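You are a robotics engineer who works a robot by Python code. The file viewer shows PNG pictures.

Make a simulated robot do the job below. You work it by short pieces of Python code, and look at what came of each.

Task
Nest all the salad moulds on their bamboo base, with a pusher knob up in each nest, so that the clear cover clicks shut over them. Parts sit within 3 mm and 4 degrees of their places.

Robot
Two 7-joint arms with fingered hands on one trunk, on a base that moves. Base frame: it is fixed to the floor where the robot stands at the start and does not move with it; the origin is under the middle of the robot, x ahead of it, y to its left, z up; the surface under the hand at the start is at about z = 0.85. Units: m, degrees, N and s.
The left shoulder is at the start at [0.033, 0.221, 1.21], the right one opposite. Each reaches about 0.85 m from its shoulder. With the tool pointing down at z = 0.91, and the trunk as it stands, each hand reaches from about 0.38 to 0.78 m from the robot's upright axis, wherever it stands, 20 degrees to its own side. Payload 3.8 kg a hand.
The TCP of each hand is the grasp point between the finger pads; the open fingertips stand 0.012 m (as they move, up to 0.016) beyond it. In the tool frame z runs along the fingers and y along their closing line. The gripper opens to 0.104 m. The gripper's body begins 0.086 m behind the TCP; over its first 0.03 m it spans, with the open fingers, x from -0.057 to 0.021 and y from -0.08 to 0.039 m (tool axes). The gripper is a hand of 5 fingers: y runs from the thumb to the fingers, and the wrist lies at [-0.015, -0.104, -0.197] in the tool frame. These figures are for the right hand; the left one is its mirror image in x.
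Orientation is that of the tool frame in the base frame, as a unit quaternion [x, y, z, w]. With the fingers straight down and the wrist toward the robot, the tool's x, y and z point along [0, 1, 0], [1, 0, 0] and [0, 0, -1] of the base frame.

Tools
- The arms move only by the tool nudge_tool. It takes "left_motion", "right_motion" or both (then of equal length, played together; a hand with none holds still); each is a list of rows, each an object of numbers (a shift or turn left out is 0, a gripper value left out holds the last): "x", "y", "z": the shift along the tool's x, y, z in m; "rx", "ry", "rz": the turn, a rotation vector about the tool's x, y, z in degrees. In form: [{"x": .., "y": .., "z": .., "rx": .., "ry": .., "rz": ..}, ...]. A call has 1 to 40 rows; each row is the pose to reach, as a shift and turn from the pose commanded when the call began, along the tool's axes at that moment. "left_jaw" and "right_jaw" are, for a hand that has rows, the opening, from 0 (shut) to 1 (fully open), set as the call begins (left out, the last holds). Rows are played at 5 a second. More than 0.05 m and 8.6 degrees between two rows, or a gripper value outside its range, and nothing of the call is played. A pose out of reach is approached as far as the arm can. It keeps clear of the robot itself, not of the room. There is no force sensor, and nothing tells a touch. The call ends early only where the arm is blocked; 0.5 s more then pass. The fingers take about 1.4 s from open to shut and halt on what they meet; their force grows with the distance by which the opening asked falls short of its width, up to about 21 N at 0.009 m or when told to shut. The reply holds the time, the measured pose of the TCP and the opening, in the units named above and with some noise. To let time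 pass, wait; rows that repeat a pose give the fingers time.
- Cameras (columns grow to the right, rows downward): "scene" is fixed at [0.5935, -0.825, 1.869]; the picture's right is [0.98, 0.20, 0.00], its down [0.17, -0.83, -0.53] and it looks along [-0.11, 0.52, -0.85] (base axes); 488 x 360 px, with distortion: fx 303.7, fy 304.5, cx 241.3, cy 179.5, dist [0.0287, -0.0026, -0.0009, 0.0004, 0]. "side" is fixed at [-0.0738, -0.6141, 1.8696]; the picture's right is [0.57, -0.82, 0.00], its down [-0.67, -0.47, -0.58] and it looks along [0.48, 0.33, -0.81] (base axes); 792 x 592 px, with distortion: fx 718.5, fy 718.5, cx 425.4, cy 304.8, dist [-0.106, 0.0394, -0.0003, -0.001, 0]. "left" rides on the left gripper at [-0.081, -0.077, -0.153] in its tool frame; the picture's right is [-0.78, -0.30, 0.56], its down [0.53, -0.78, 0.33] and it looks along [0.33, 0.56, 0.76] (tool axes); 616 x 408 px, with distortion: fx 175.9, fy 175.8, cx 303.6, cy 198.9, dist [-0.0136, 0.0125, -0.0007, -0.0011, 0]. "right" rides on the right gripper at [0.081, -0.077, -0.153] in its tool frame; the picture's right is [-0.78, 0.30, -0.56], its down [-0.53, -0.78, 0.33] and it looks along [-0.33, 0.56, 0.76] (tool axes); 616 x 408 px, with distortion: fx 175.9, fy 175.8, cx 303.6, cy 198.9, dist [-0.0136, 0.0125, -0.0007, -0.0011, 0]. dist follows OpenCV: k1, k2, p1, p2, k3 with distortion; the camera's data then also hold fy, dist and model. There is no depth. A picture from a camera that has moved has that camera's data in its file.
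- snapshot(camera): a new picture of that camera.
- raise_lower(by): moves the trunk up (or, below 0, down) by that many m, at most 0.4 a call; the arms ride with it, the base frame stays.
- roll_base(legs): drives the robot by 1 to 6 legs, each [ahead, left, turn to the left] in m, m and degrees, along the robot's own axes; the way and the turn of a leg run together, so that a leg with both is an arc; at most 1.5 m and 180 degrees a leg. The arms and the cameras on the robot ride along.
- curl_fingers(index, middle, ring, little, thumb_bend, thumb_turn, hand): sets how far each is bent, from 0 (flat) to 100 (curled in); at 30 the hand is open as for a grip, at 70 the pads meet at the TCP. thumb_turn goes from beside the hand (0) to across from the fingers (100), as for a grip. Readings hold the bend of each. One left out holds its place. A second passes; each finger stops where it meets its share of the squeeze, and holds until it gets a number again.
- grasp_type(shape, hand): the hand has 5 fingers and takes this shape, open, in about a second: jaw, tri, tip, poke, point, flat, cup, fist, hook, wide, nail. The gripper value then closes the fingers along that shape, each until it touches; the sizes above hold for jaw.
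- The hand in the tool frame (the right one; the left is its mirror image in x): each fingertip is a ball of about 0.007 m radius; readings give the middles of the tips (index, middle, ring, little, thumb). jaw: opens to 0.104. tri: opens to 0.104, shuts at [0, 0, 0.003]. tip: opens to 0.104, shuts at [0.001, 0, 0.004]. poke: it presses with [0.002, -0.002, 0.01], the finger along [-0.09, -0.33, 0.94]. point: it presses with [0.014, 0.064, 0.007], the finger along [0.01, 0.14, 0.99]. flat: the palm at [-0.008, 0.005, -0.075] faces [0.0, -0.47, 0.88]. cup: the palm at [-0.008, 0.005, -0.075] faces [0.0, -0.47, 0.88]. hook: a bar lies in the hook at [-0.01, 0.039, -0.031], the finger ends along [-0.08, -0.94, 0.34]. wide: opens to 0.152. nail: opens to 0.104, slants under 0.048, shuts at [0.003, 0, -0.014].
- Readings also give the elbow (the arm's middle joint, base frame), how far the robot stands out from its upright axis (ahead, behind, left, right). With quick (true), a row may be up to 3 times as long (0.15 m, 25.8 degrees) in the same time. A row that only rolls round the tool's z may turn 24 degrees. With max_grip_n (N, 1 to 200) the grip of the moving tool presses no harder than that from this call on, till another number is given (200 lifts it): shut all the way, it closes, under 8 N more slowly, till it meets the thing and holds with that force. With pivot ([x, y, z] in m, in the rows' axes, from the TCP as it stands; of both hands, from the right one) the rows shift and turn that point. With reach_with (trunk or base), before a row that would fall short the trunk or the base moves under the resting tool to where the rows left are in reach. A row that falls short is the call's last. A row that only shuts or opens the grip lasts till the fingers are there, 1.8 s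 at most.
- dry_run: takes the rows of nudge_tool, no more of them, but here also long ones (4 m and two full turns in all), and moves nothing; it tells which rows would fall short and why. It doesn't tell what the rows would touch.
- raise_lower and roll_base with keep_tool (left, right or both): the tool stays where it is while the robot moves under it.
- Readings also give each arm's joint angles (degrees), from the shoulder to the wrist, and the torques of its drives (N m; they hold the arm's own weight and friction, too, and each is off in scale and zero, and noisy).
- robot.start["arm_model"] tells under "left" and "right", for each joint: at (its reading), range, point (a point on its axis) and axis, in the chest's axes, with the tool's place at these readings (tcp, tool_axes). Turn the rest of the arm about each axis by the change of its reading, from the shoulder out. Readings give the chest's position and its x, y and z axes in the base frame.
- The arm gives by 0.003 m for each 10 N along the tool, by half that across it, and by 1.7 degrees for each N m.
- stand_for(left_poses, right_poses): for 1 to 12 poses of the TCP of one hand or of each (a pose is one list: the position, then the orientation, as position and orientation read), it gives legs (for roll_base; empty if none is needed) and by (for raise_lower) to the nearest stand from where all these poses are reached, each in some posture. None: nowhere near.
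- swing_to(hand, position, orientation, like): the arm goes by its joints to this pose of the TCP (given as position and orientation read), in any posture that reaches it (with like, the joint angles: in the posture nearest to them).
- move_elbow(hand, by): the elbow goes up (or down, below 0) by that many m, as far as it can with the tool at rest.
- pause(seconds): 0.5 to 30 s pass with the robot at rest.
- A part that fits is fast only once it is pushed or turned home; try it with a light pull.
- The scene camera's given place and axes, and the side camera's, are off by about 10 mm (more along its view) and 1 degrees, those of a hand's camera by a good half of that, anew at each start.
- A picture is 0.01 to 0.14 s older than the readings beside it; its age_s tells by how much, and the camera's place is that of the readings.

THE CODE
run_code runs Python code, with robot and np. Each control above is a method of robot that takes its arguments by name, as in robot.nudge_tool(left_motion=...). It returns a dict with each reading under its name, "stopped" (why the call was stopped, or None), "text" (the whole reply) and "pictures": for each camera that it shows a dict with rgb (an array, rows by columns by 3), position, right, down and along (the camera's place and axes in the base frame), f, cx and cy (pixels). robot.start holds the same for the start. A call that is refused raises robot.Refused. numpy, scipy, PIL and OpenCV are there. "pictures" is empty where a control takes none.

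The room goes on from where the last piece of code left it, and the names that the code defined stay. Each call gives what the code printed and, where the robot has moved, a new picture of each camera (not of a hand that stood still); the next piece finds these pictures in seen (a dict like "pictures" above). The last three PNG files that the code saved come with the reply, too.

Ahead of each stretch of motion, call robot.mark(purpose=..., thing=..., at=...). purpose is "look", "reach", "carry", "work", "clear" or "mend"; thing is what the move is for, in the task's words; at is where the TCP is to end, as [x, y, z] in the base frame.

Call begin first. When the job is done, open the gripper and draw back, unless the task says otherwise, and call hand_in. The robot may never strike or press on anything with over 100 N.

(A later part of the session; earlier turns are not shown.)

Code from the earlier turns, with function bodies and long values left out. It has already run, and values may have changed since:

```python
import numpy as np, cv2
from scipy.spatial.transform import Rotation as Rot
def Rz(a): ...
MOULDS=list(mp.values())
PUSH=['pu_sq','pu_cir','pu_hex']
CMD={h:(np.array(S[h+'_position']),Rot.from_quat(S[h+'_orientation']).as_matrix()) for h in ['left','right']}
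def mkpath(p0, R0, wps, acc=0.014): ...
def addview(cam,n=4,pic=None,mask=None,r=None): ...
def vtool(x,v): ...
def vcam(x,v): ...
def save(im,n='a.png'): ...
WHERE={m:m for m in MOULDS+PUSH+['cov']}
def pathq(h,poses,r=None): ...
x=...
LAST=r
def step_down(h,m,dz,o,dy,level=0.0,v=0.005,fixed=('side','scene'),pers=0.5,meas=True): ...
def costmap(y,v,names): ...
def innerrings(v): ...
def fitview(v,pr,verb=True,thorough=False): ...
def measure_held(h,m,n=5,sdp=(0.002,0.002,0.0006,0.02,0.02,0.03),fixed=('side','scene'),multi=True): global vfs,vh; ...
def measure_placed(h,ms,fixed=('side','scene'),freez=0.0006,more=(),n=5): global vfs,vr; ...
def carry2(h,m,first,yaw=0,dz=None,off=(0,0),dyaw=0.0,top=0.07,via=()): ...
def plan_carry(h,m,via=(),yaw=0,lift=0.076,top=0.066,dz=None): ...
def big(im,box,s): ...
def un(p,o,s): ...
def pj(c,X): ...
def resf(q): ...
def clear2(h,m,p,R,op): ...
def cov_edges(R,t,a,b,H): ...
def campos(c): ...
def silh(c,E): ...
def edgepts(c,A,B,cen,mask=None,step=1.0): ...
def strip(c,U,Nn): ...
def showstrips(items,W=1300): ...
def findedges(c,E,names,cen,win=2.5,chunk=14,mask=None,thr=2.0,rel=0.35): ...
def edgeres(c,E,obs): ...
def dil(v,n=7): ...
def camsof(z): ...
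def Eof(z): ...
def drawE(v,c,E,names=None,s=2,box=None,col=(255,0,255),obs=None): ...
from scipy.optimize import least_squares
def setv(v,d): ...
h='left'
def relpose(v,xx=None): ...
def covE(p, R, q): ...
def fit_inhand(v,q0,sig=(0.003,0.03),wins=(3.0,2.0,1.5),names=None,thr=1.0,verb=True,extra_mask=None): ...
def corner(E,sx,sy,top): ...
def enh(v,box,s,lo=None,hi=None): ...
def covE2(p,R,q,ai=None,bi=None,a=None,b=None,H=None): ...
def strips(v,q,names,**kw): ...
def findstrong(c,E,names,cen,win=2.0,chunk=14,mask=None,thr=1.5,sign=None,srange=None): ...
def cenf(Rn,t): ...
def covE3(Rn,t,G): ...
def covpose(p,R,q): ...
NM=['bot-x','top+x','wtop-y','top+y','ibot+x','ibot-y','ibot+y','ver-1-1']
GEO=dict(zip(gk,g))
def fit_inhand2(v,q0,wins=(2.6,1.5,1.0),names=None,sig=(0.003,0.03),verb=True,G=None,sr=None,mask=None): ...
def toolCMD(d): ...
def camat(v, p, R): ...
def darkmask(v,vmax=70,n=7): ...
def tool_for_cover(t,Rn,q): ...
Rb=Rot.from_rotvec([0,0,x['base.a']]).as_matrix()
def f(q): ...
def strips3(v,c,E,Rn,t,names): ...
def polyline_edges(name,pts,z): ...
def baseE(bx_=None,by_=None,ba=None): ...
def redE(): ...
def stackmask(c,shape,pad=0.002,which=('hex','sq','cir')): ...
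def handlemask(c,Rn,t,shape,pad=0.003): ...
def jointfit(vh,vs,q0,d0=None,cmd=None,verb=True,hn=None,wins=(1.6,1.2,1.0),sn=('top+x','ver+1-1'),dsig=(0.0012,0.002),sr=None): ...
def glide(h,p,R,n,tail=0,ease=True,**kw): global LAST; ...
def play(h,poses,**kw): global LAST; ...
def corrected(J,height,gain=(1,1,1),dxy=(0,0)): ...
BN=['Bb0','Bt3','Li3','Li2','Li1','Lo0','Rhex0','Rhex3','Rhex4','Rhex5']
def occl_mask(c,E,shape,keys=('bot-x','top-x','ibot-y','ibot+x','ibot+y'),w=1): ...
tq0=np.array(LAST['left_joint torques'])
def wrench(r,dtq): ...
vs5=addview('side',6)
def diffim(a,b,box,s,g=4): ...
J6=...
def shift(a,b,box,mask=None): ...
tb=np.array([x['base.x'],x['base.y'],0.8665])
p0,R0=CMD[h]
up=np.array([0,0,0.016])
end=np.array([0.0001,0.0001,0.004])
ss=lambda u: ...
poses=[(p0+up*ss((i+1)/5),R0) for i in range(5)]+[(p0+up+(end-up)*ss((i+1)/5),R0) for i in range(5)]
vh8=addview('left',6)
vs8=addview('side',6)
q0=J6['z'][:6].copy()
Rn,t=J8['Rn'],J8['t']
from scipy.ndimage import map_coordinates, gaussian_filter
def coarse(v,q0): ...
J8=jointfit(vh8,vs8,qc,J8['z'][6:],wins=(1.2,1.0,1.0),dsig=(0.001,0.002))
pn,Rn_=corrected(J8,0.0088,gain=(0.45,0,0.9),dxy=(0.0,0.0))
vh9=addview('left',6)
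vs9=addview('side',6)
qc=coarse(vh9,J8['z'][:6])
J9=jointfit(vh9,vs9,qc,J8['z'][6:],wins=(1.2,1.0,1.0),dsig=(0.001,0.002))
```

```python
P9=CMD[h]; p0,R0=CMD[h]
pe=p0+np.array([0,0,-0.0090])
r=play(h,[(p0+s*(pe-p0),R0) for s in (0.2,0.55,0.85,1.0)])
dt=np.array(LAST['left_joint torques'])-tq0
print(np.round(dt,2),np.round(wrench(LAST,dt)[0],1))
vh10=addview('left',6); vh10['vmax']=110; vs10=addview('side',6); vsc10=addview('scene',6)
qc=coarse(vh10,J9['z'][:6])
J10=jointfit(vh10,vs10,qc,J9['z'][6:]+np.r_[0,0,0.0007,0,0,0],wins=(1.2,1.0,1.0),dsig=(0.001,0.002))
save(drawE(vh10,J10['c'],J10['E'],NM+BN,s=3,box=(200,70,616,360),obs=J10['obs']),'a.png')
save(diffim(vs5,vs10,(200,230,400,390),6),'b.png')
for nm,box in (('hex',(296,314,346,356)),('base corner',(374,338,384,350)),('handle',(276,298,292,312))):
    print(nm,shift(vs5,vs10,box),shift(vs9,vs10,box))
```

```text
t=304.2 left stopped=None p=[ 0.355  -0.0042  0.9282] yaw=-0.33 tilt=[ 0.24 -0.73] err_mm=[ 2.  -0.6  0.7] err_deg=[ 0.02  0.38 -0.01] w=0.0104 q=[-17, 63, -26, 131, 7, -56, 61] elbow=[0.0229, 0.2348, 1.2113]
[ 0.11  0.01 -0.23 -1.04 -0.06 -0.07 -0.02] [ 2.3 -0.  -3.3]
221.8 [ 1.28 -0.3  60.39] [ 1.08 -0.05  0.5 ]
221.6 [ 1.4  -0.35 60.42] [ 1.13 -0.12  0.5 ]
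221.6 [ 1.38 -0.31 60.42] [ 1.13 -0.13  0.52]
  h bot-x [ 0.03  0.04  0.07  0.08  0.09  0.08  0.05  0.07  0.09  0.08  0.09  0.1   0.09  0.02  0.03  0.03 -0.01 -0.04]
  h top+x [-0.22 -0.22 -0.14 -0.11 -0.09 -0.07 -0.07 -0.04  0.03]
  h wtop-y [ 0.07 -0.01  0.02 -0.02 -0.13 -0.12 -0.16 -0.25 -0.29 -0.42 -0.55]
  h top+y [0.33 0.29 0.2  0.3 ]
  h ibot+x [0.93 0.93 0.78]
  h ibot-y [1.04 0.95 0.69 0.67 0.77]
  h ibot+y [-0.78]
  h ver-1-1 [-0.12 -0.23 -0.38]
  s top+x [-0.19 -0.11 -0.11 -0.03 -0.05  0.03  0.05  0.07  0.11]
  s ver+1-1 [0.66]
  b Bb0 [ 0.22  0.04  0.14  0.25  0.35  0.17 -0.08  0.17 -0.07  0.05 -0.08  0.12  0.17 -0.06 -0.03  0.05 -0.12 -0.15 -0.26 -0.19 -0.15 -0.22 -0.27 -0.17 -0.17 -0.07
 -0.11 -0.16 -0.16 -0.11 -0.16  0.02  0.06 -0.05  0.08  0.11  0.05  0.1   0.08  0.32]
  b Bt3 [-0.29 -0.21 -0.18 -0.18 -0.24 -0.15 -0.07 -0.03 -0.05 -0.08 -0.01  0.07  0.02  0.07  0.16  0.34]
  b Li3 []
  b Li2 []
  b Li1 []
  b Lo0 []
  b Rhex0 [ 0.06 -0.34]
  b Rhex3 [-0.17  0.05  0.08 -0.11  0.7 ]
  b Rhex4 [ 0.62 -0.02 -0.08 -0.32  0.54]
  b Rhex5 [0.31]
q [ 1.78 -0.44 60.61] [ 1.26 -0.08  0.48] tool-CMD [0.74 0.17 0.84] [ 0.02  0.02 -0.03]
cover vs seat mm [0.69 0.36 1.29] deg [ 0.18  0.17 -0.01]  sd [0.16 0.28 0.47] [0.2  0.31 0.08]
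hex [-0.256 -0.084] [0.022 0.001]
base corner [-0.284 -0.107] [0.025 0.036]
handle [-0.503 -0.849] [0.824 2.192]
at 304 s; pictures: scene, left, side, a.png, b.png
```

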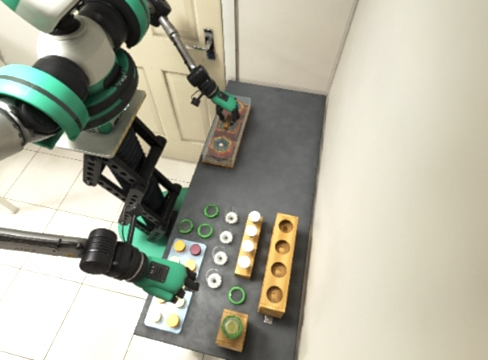

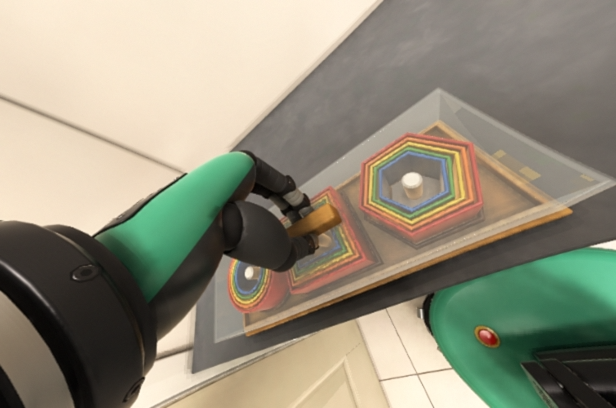

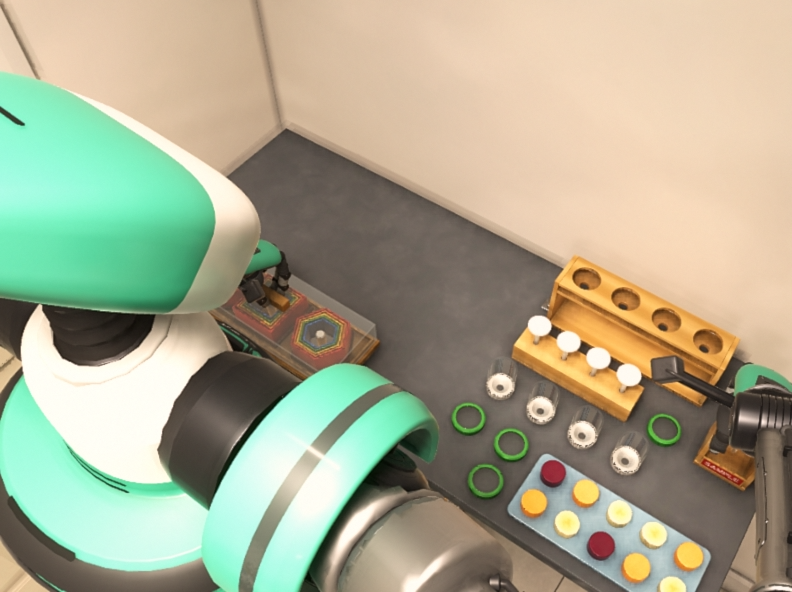

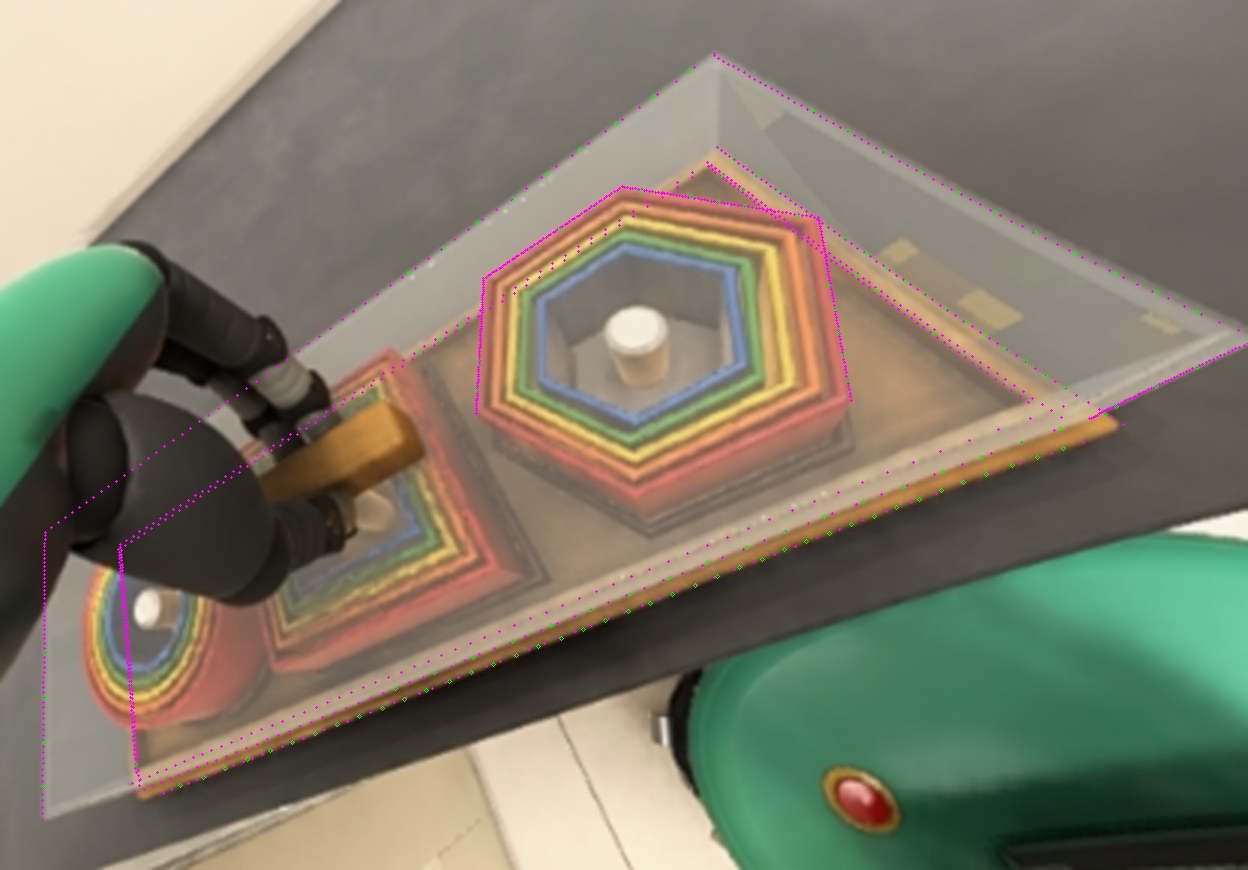

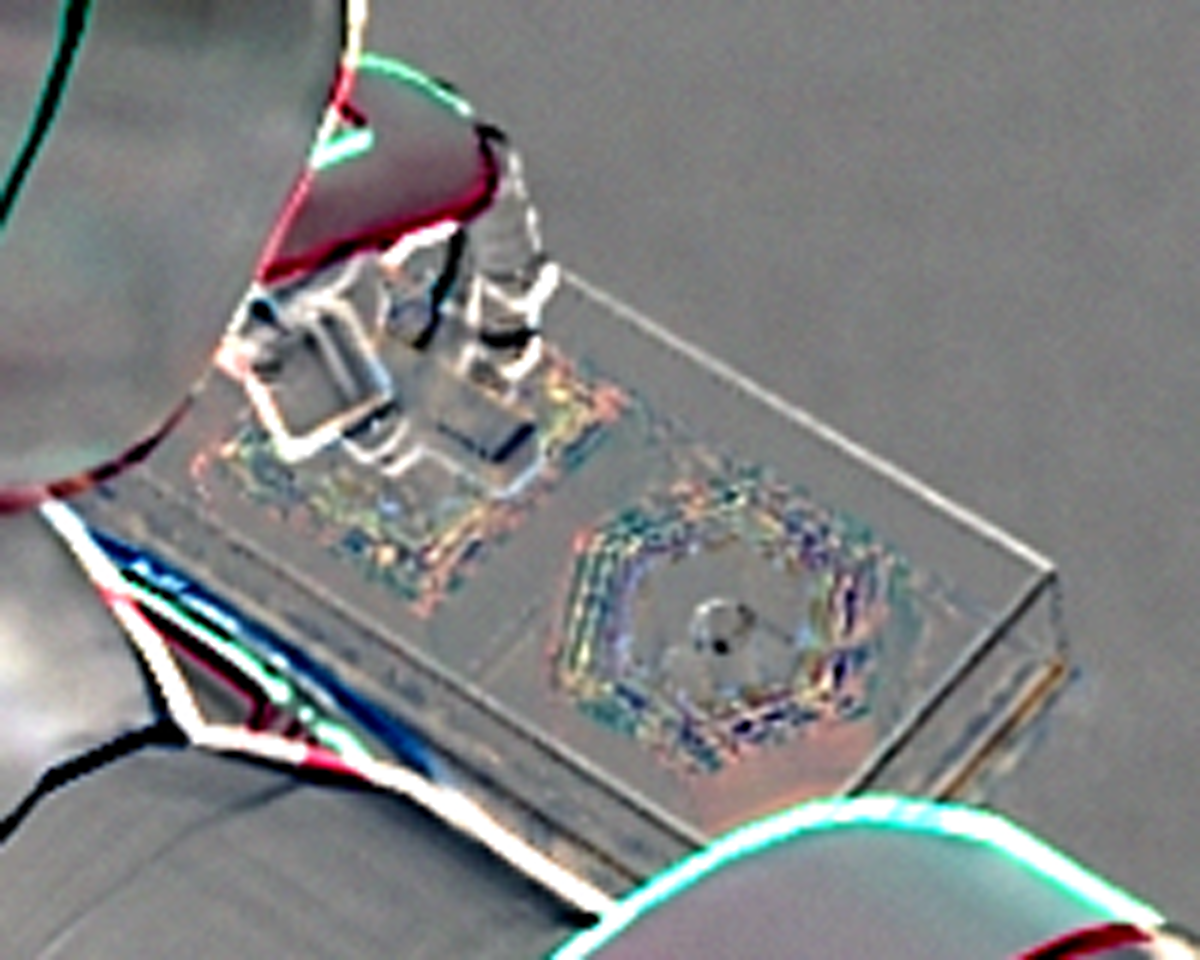

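```python
p0,R0=CMD[h]; print(p0,P9[0])
pe=np.array([p0[0]-0.0003,p0[1]-0.0003,0.9172])
robot.mark(purpose='work',thing='clear cover',at=[float(v) for v in pe])
pl=np.array([pe[0],pe[1],p0[2]])
r=play(h,[(pl+s*(pe-pl),R0) for s in (0.08,0.3,0.6,0.87,1.0,1.0)])
dt=np.array(LAST['left_joint torques'])-tq0
print(np.round(dt,2),np.round(wrench(LAST,dt)[0],1))
vh11=addview('left',6); vh11['vmax']=110; vs11=addview('side',6); vsc11=addview('scene',6)
qc=coarse(vh11,J10['z'][:6]-np.r_[0,0,0.001,0,0,0])
J11=jointfit(vh11,vs11,qc,J10['z'][6:]*np.r_[1,1,0,1,1,1],cmd=(np.r_[pe[:2],0.9265],R0),wins=(1.4,1.0,1.0),dsig=(0.0015,0.003),verb=False)
save(drawE(vh11,J11['c'],J11['E'],NM+BN,s=3,box=(200,70,616,360),obs=J11['obs']),'a.png')
save(diffim(vs10,vs11,(200,230,400,390),6),'b.png')
for nm,box in (('hex',(296,314,346,356)),('base corner',(374,338,384,350)),('handle',(276,298,292,312))):
    print(nm,shift(vs5,vs11,box),shift(vs10,vs11,box))
```

```text
[ 0.353  -0.0036  0.9275] [ 0.353  -0.0036  0.9365]
t=305.5 left stopped=None p=[ 0.3554 -0.0042  0.925 ] yaw=-0.24 tilt=[-0.   -0.97] err_mm=[ 2.7 -0.3  7.8] err_deg=[-0.23  0.14  0.07] w=0.0111 q=[-17, 62, -26, 131, 7, -56, 61] elbow=[0.0213, 0.2345, 1.2064]
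[-4.4  -0.56 -3.46 -6.18  0.92 -0.42 -0.09] [  6.1  -0.7 -21.2]
217.5 [ 1.62 -0.78 59.44] [ 1.29 -0.01  0.48]
217.2 [ 1.62 -0.79 59.42] [ 1.29 -0.01  0.49]
216.7 [ 1.67 -0.8  59.44] [ 1.32 -0.06  0.48]
q [ 2.19 -0.82 59.38] [1.26 0.05 0.48] tool-CMD [ 1.13 -0.5  -0.24] [ 0.04 -0.02 -0.03]
cover vs seat mm [ 0.41 -0.18  0.39] deg [0.33 0.14 0.  ]  sd [0.16 0.28 0.48] [0.21 0.3  0.08]
hex [-0.254 -0.09 ] [-0.007 -0.009]
base corner [-0.282 -0.131] [-0.012 -0.009]
handle [-0.288 -0.126] [0.144 0.68 ]
at 306 s; pictures: scene, side, a.png, b.png
```

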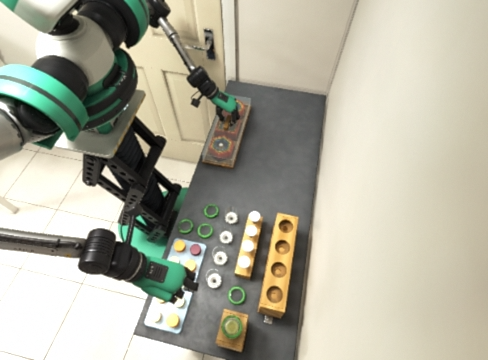

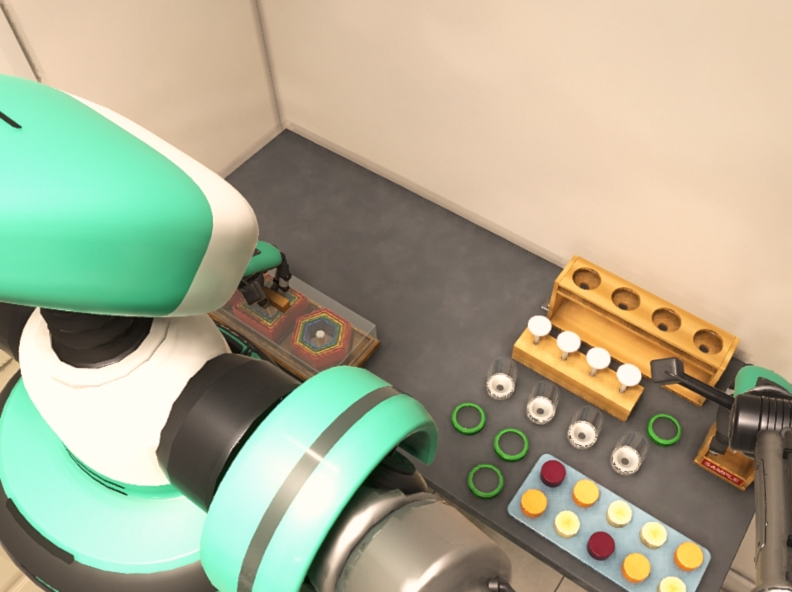

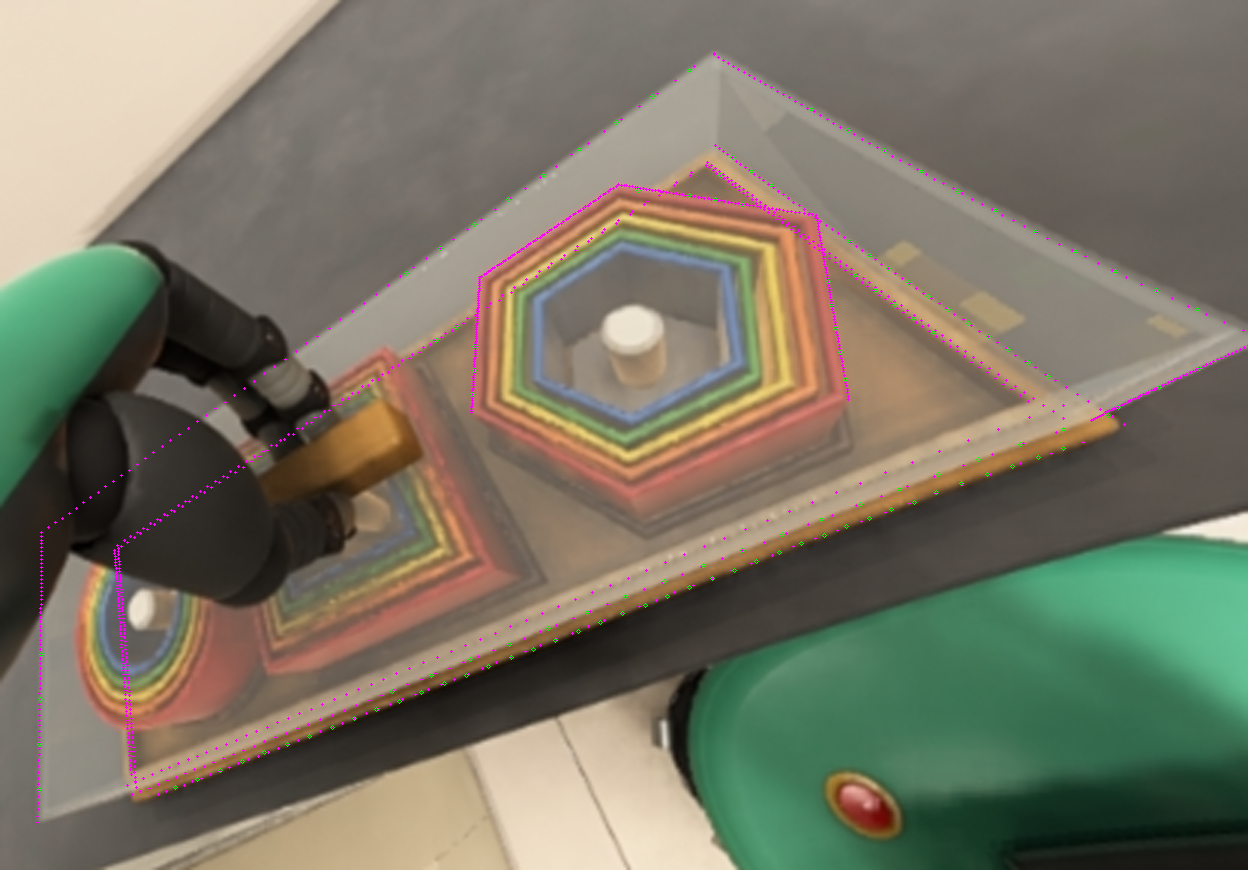

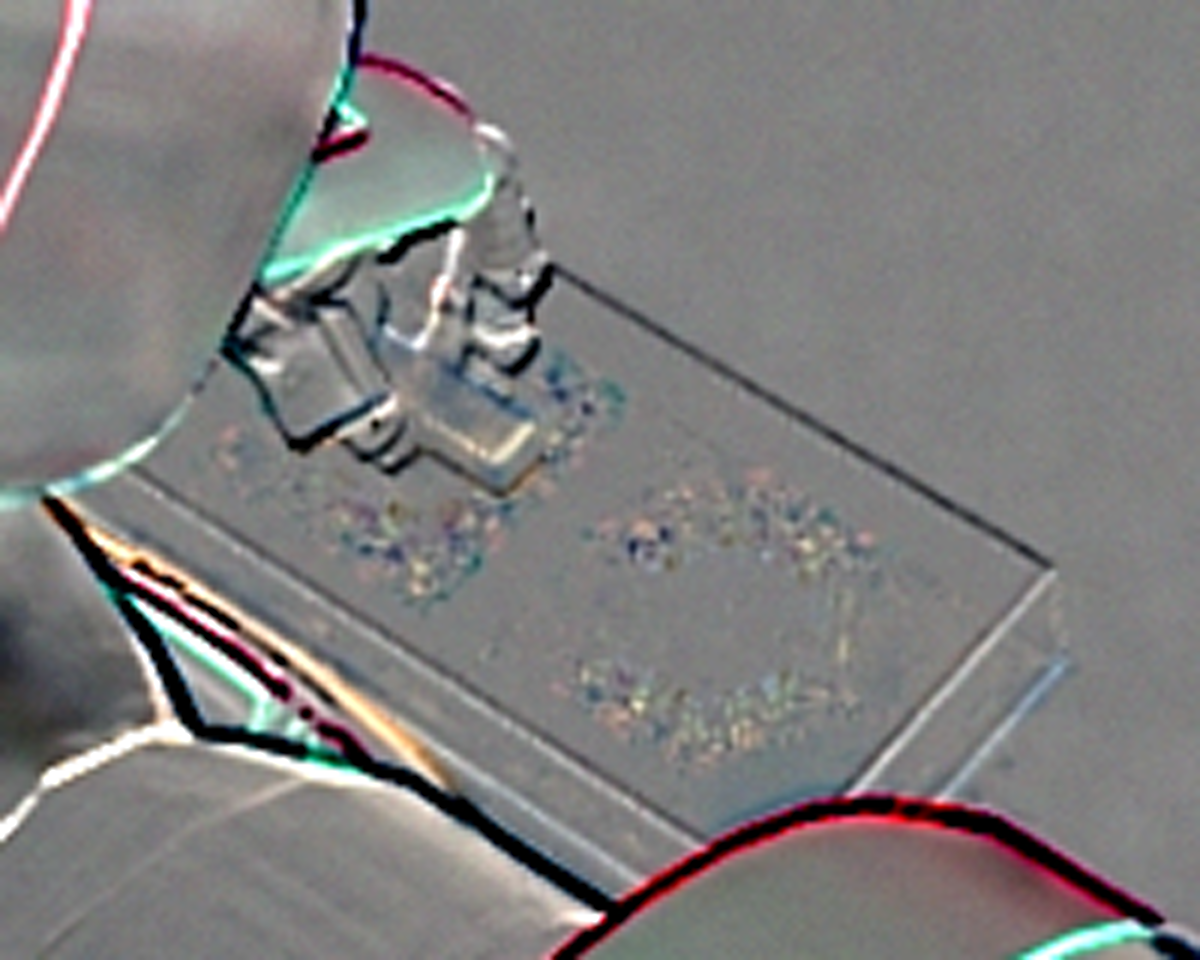

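```python
p0,R0=CMD[h]
zs=[0.9185,0.9212,0.9240,0.9262,0.9276,0.9284,0.9289,0.9289]
robot.mark(purpose='work',thing='clear cover',at=[float(p0[0]),float(p0[1]),0.9289])
r=play(h,[(np.r_[p0[:2],z],R0) for z in zs])
dt=np.array(LAST['left_joint torques'])-tq0
print(np.round(dt,2),np.round(wrench(LAST,dt)[0],1))
vh12=addview('left',6); vh12['vmax']=110; vs12=addview('side',6); vsc12=addview('scene',6)
qc=coarse(vh12,J10['z'][:6])
J12=jointfit(vh12,vs12,qc,J10['z'][6:]*np.r_[1,1,0,1,1,1]-np.r_[0,0,0.001,0,0,0],wins=(1.4,1.0,1.0),dsig=(0.0015,0.003),verb=False)
save(drawE(vh12,J12['c'],J12['E'],NM+BN,s=3,box=(200,70,616,360),obs=J12['obs']),'a.png')
save(diffim(vs11,vs12,(200,230,400,390),6),'b.png')
for nm,box in (('hex',(296,314,346,356)),('base corner',(374,338,384,350)),('handle',(276,298,292,312)),('cover corner',(366,316,380,332))):
    print(nm,'vs pressed',shift(vs11,vs12,box),'vs set down',shift(vs10,vs12,box))
```

```text
t=307.2 left stopped=None p=[ 0.3546 -0.0042  0.9276] yaw=-0.24 tilt=[-0.   -0.97] err_mm=[ 1.9 -0.3 -1.3] err_deg=[-0.23  0.14  0.07] w=0.0119 q=[-17, 64, -26, 131, 7, -56, 62] elbow=[0.025, 0.2362, 1.2133]
[-0.1   1.25  0.53  0.97 -0.11 -0.13  0.05] [-4.9  2.8  6.6]
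224.9 [ 1.37 -0.7  60.3 ] [ 1.32 -0.08  0.44]
224.7 [ 1.38 -0.68 60.24] [ 1.29 -0.07  0.45]
224.5 [ 1.47 -0.73 60.25] [ 1.38 -0.17  0.45]
q [ 1.73 -0.66 60.34] [ 1.28 -0.01  0.46] tool-CMD [ 1.   -0.09 -1.76] [ 0.06  0.02 -0.04]
cover vs seat mm [ 0.42 -0.2   0.32] deg [0.28 0.2  0.  ]  sd [0.16 0.28 0.48] [0.21 0.3  0.08]
hex vs pressed [-0.02  -0.004] vs set down [-0.023 -0.012]
base corner vs pressed [-0.007 -0.003] vs set down [-0.021 -0.02 ]
handle vs pressed [-0.081  0.007] vs set down [0.049 0.696]
cover corner vs pressed [0.018 0.004] vs set down [0.181 0.696]
at 307 s; pictures: scene, side, a.png, b.png
```

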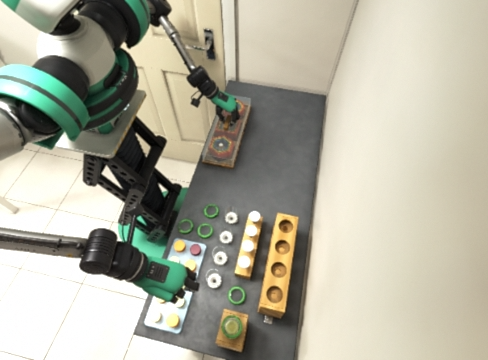

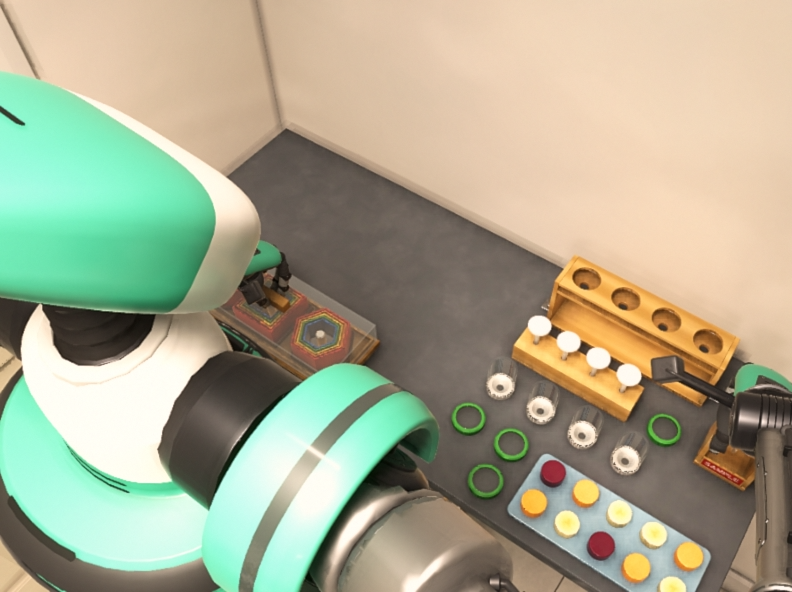

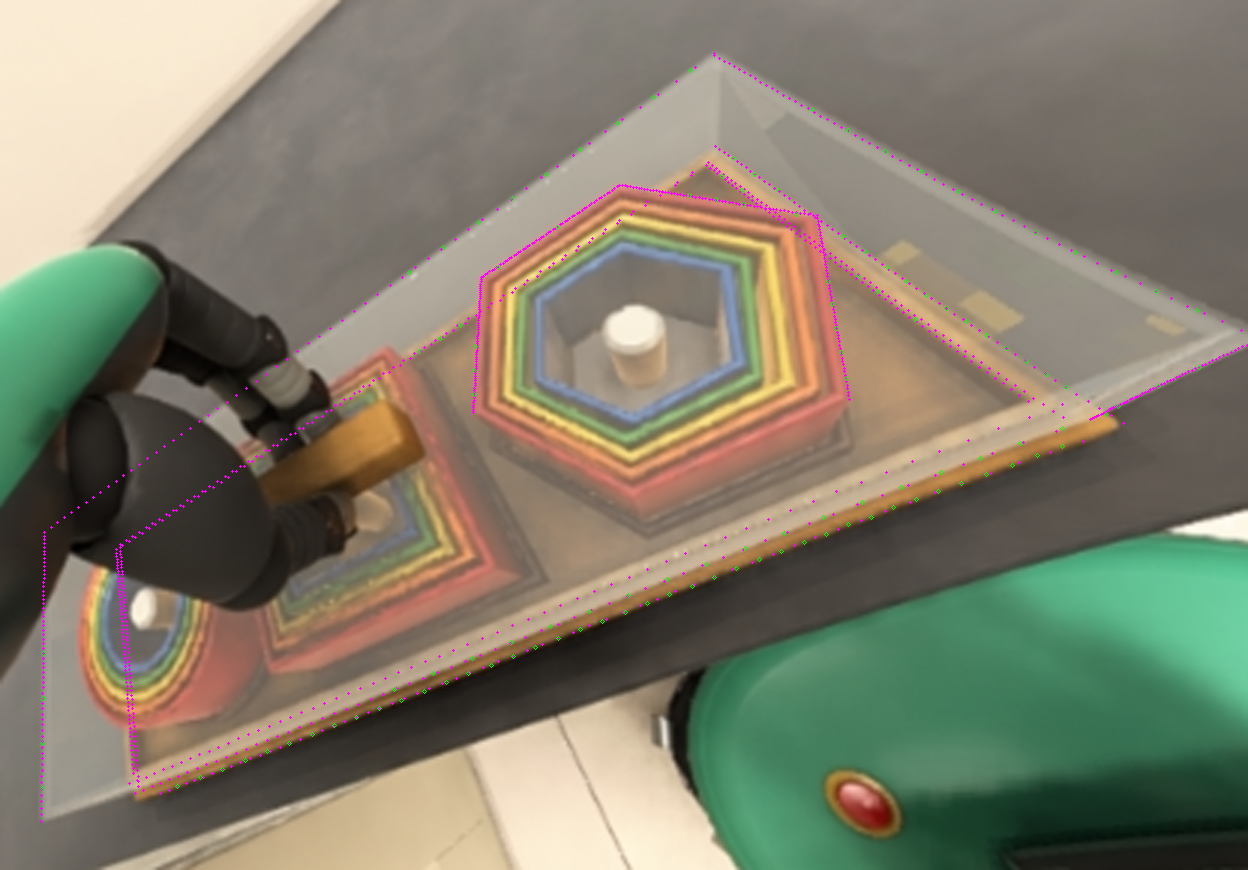

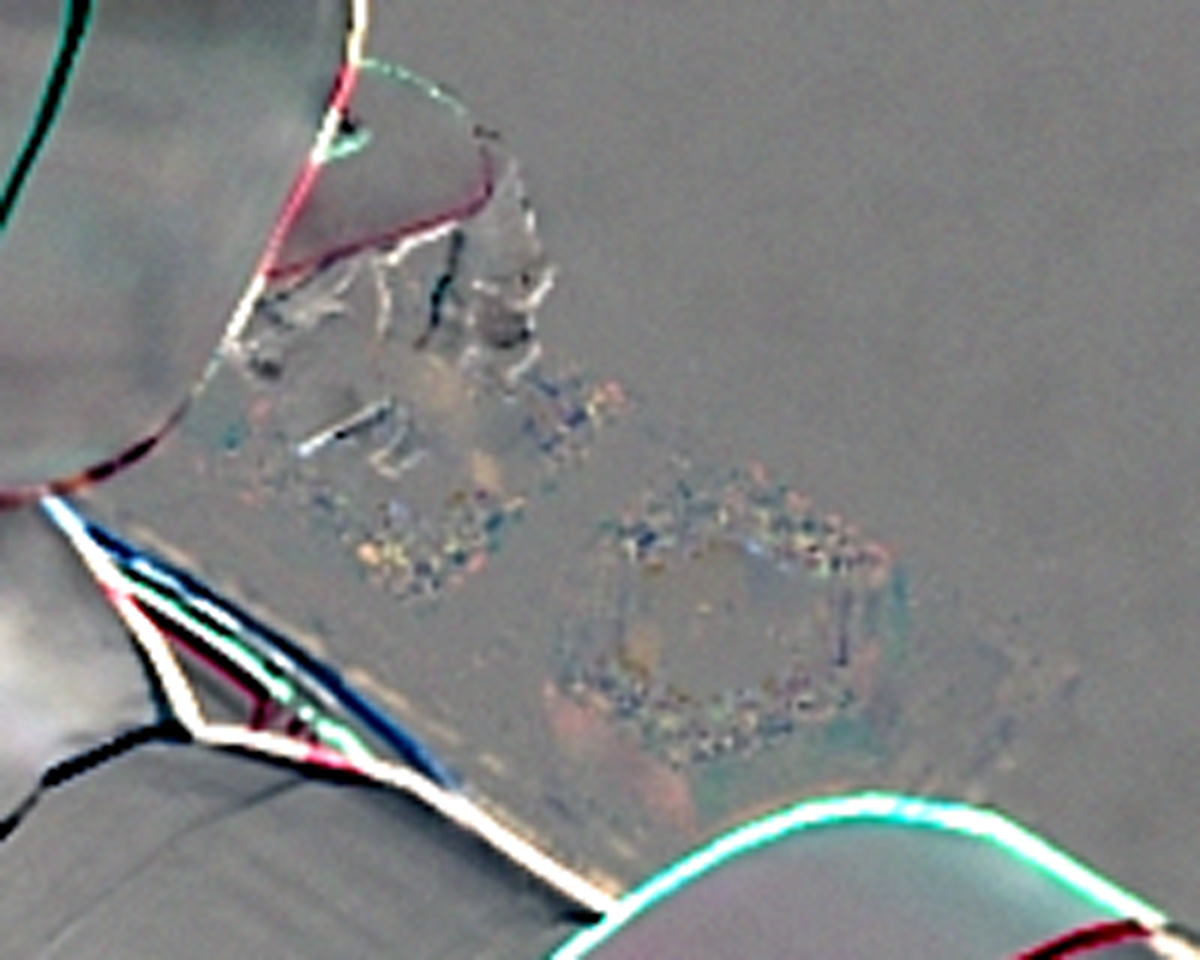

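```python
p0,R0=CMD[h]
pl=p0+np.array([0.0003,0,-0.0012])
endp=np.array([0.43,0.0,1.03])
robot.mark(purpose='clear',thing='clear cover',at=[float(v) for v in endp])
P=[(pl,R0)]*3+mkpath(pl,R0,[(pl+np.array([0,0,0.04]),R0,0.016,0.015),(endp,R0,0.028,0)])
Q=pathq(h,P); print(len(P),np.round(Q[:,3].max(),1),np.round(Q[:,7].max(),2),np.round(Q[:,9].max(),3))
assert Q[:,3].max()<141
r=play(h,P,left_jaw=0.040/0.104)
vh13=addview('left',6); vh13['vmax']=110; vs13=addview('side',6); vsc13=addview('scene',6)
for nm,box in (('hex',(296,314,346,356)),('base corner',(374,338,384,350)),('cover corner',(366,316,380,332))):
    print(nm,'vs pressed',shift(vs11,vs13,box),'vs set down',shift(vs10,vs13,box))
save(drawE(vh13,vcam(x,vh13),{},None,s=3,box=(230,150,560,400)),'a.png')
save(diffim(vs12,vs13,(200,230,400,390),6),'b.png')
```

```text
11 136.6 0.01 0.248
t=309.7 left stopped=None p=[0.4326 0.0004 1.0296] yaw=-0.49 tilt=[ 0.08 -1.05] err_mm=[ 2.6  0.4 -0.4] err_deg=[-0.15  0.06 -0.18] w=0.0402 q=[4, 62, -23, 131, 29, -69, 49] elbow=[0.0816, 0.2379, 1.2088]
hex vs pressed [-0.006 -0.033] vs set down [-0.011 -0.041]
base corner vs pressed [ 0.002 -0.004] vs set down [-0.014 -0.022]
cover corner vs pressed [ 0.02  -0.006] vs set down [0.181 0.683]
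at 310 s; pictures: scene, left, side, a.png, b.png
```

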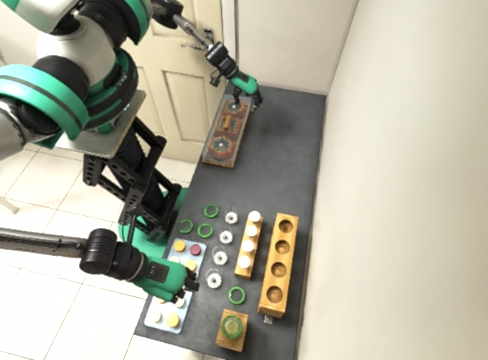

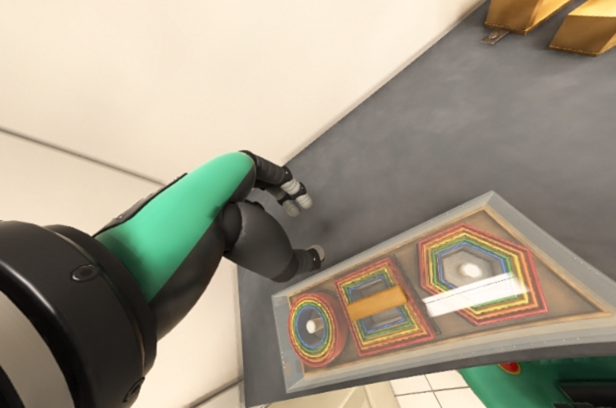

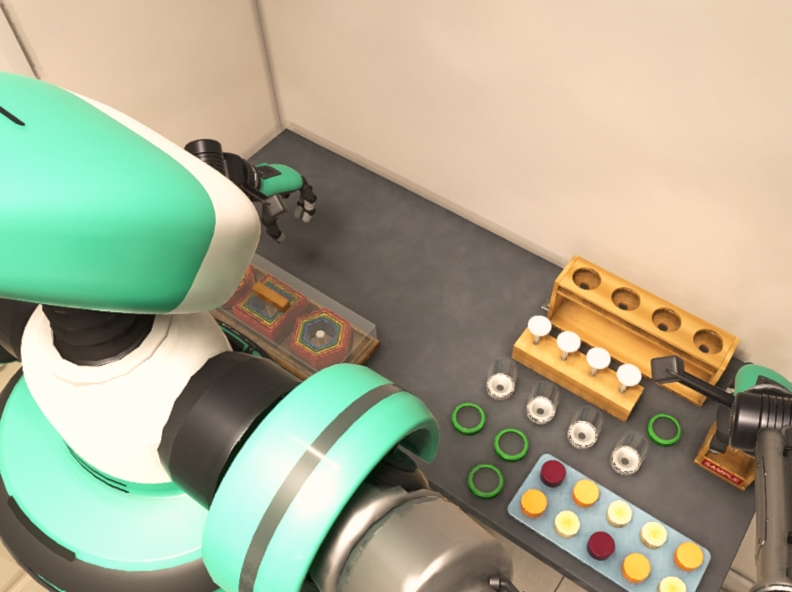

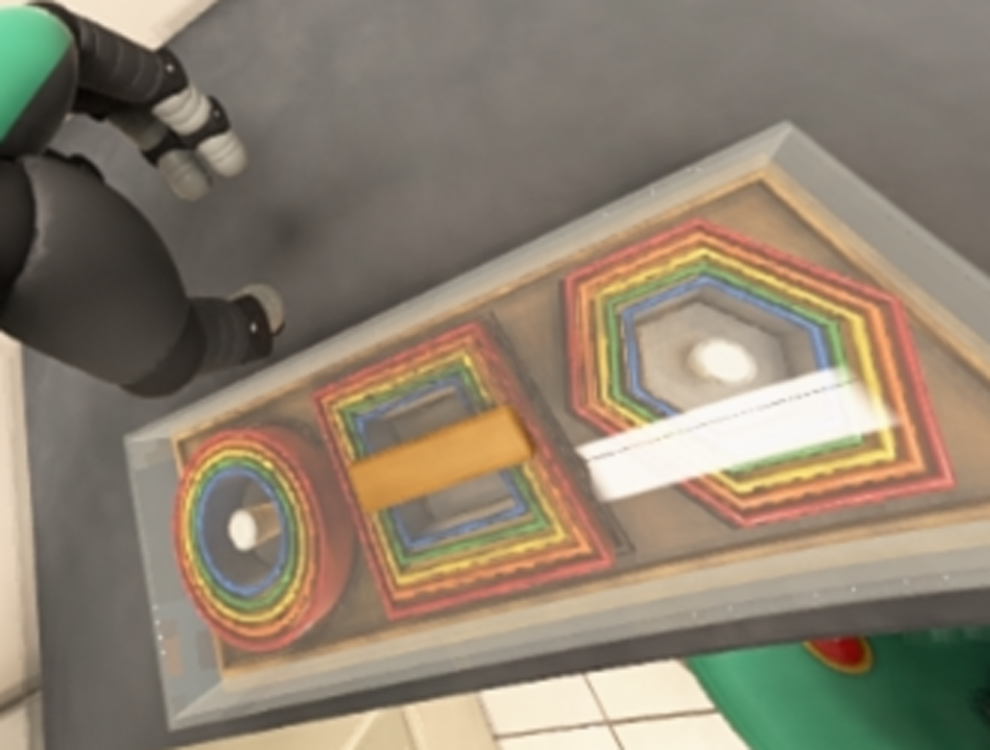

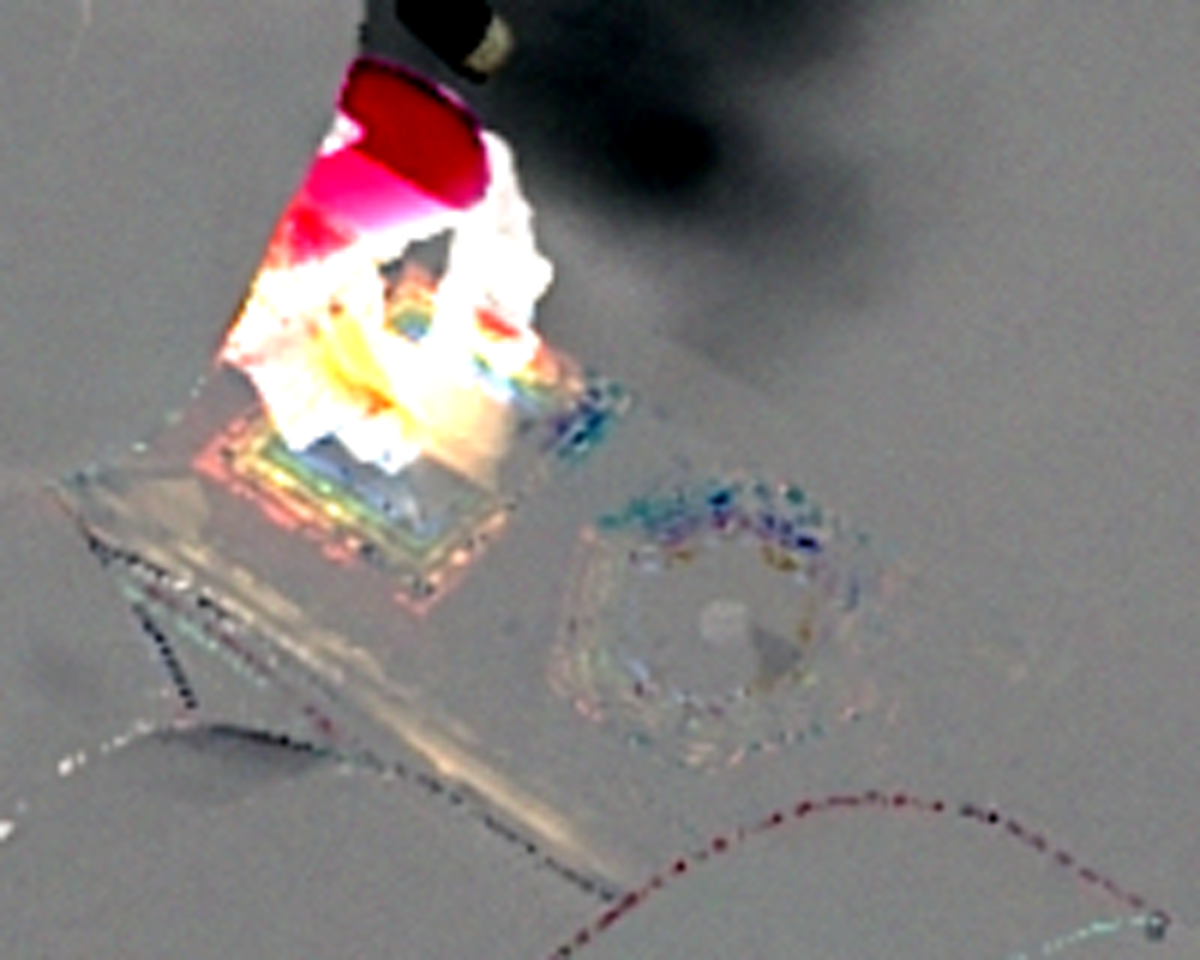

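```python
# view pose from base and cover edges, then every ring's measured outline drawn over the picture
EB=baseE(); EB.update(redE()[0]); cR=redE()[1]
Rn_h=Rb; t_h=tb+Rb@np.array([0.0003,-0.0002,0.0004]); EC=covE3(Rn_h,t_h,GEO)
d=np.r_[0.0005,0,0,0,0,0.]
for win in (2.0,1.3,1.0):
    c=camat(vh13,*toolCMD(d))
    ob=findstrong(c,EC,['top-x','top+x','wtop-y','top+y'],cenf(Rn_h,t_h),win=win,mask=dil(vh13),sign={'top-x':-1,'top+x':-1,'wtop-y':-1,'top+y':-1})
    ob2=findstrong(c,EB,['Li0','Li2','Li3'],np.r_[x['base.x'],x['base.y'],0.874],win=win,mask=np.maximum(dil(vh13),stackmask(c,dil(vh13).shape)),sign={'Li0':1,'Li2':1,'Li3':1},chunk=10)
    f=lambda d:np.r_[edgeres(camat(vh13,*toolCMD(d)),EC,ob)/0.6,edgeres(camat(vh13,*toolCMD(d)),EB,ob2)/0.4,d[:3]/0.0015,d[3:]/0.002]
    d=least_squares(f,d,loss='soft_l1',x_scale=1e-3).x
print(np.round(d*1000,2),len(ob),len(ob2))
c=camat(vh13,*toolCMD(d)); ER={}
for m in MOULDS:
    col,sh=m.split('_'); n={'hex':6,'sq':4,'cir':24}[sh]; w=WHERE[m]; a=x.get(w+'.a',0.0)
    ap=x['a_'+col]-x['wall']/2; r_=ap/np.cos(np.pi/n) if sh!='cir' else ap
    pts=[np.array([x[w+'.x'],x[w+'.y']])+r_*np.array([np.cos(a+(i+0.5)*2*np.pi/n),np.sin(a+(i+0.5)*2*np.pi/n)]) for i in range(n)]
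    ER.update(polyline_edges(m,pts,0.906))
box=(275,210,565,375); s_=5
o=drawE(vh13,c,{},None,s=s_,box=box)
for k,(A,B,_,_) in ER.items():
    X=A[None]+np.linspace(0,1,1 if 'cir' in k else 6,endpoint=False)[:,None]*(B-A)[None]
    for u in pj(c,X): cv2.circle(o,(int(round((u[0]-box[0]+0.5)*s_-0.5)),int(round((u[1]-box[1]+0.5)*s_-0.5))),2,(0,0,0),-1)
for m in PUSH:
    w=WHERE[m]; u=pj(c,np.array([[x[w+'.x'],x[w+'.y'],0.9047]]))[0]
    cv2.drawMarker(o,(int((u[0]-box[0]+0.5)*s_),int((u[1]-box[1]+0.5)*s_)),(255,0,255),cv2.MARKER_CROSS,14,1)
save(o,'a.png')
st=robot.start['pictures']
save(np.hstack([cv2.resize(np.asarray(st['scene']['rgb'])[60:360,120:340].astype(np.uint8),None,fx=3,fy=3,interpolation=cv2.INTER_CUBIC),cv2.resize(np.clip(vsc13['pic']['rgb'],0,255).astype(np.uint8)[60:360,120:340],None,fx=3,fy=3,interpolation=cv2.INTER_CUBIC)]),'b.png')
save(np.hstack([np.asarray(st['side']['rgb']).astype(np.uint8),np.clip(vs13['pic']['rgb'],0,255).astype(np.uint8)]),'c.png')
```

```text
[ 0.79 -0.06 -1.26  1.23 -6.14 -0.59] 53 52
at 310 s; pictures: a.png, b.png, c.png
```

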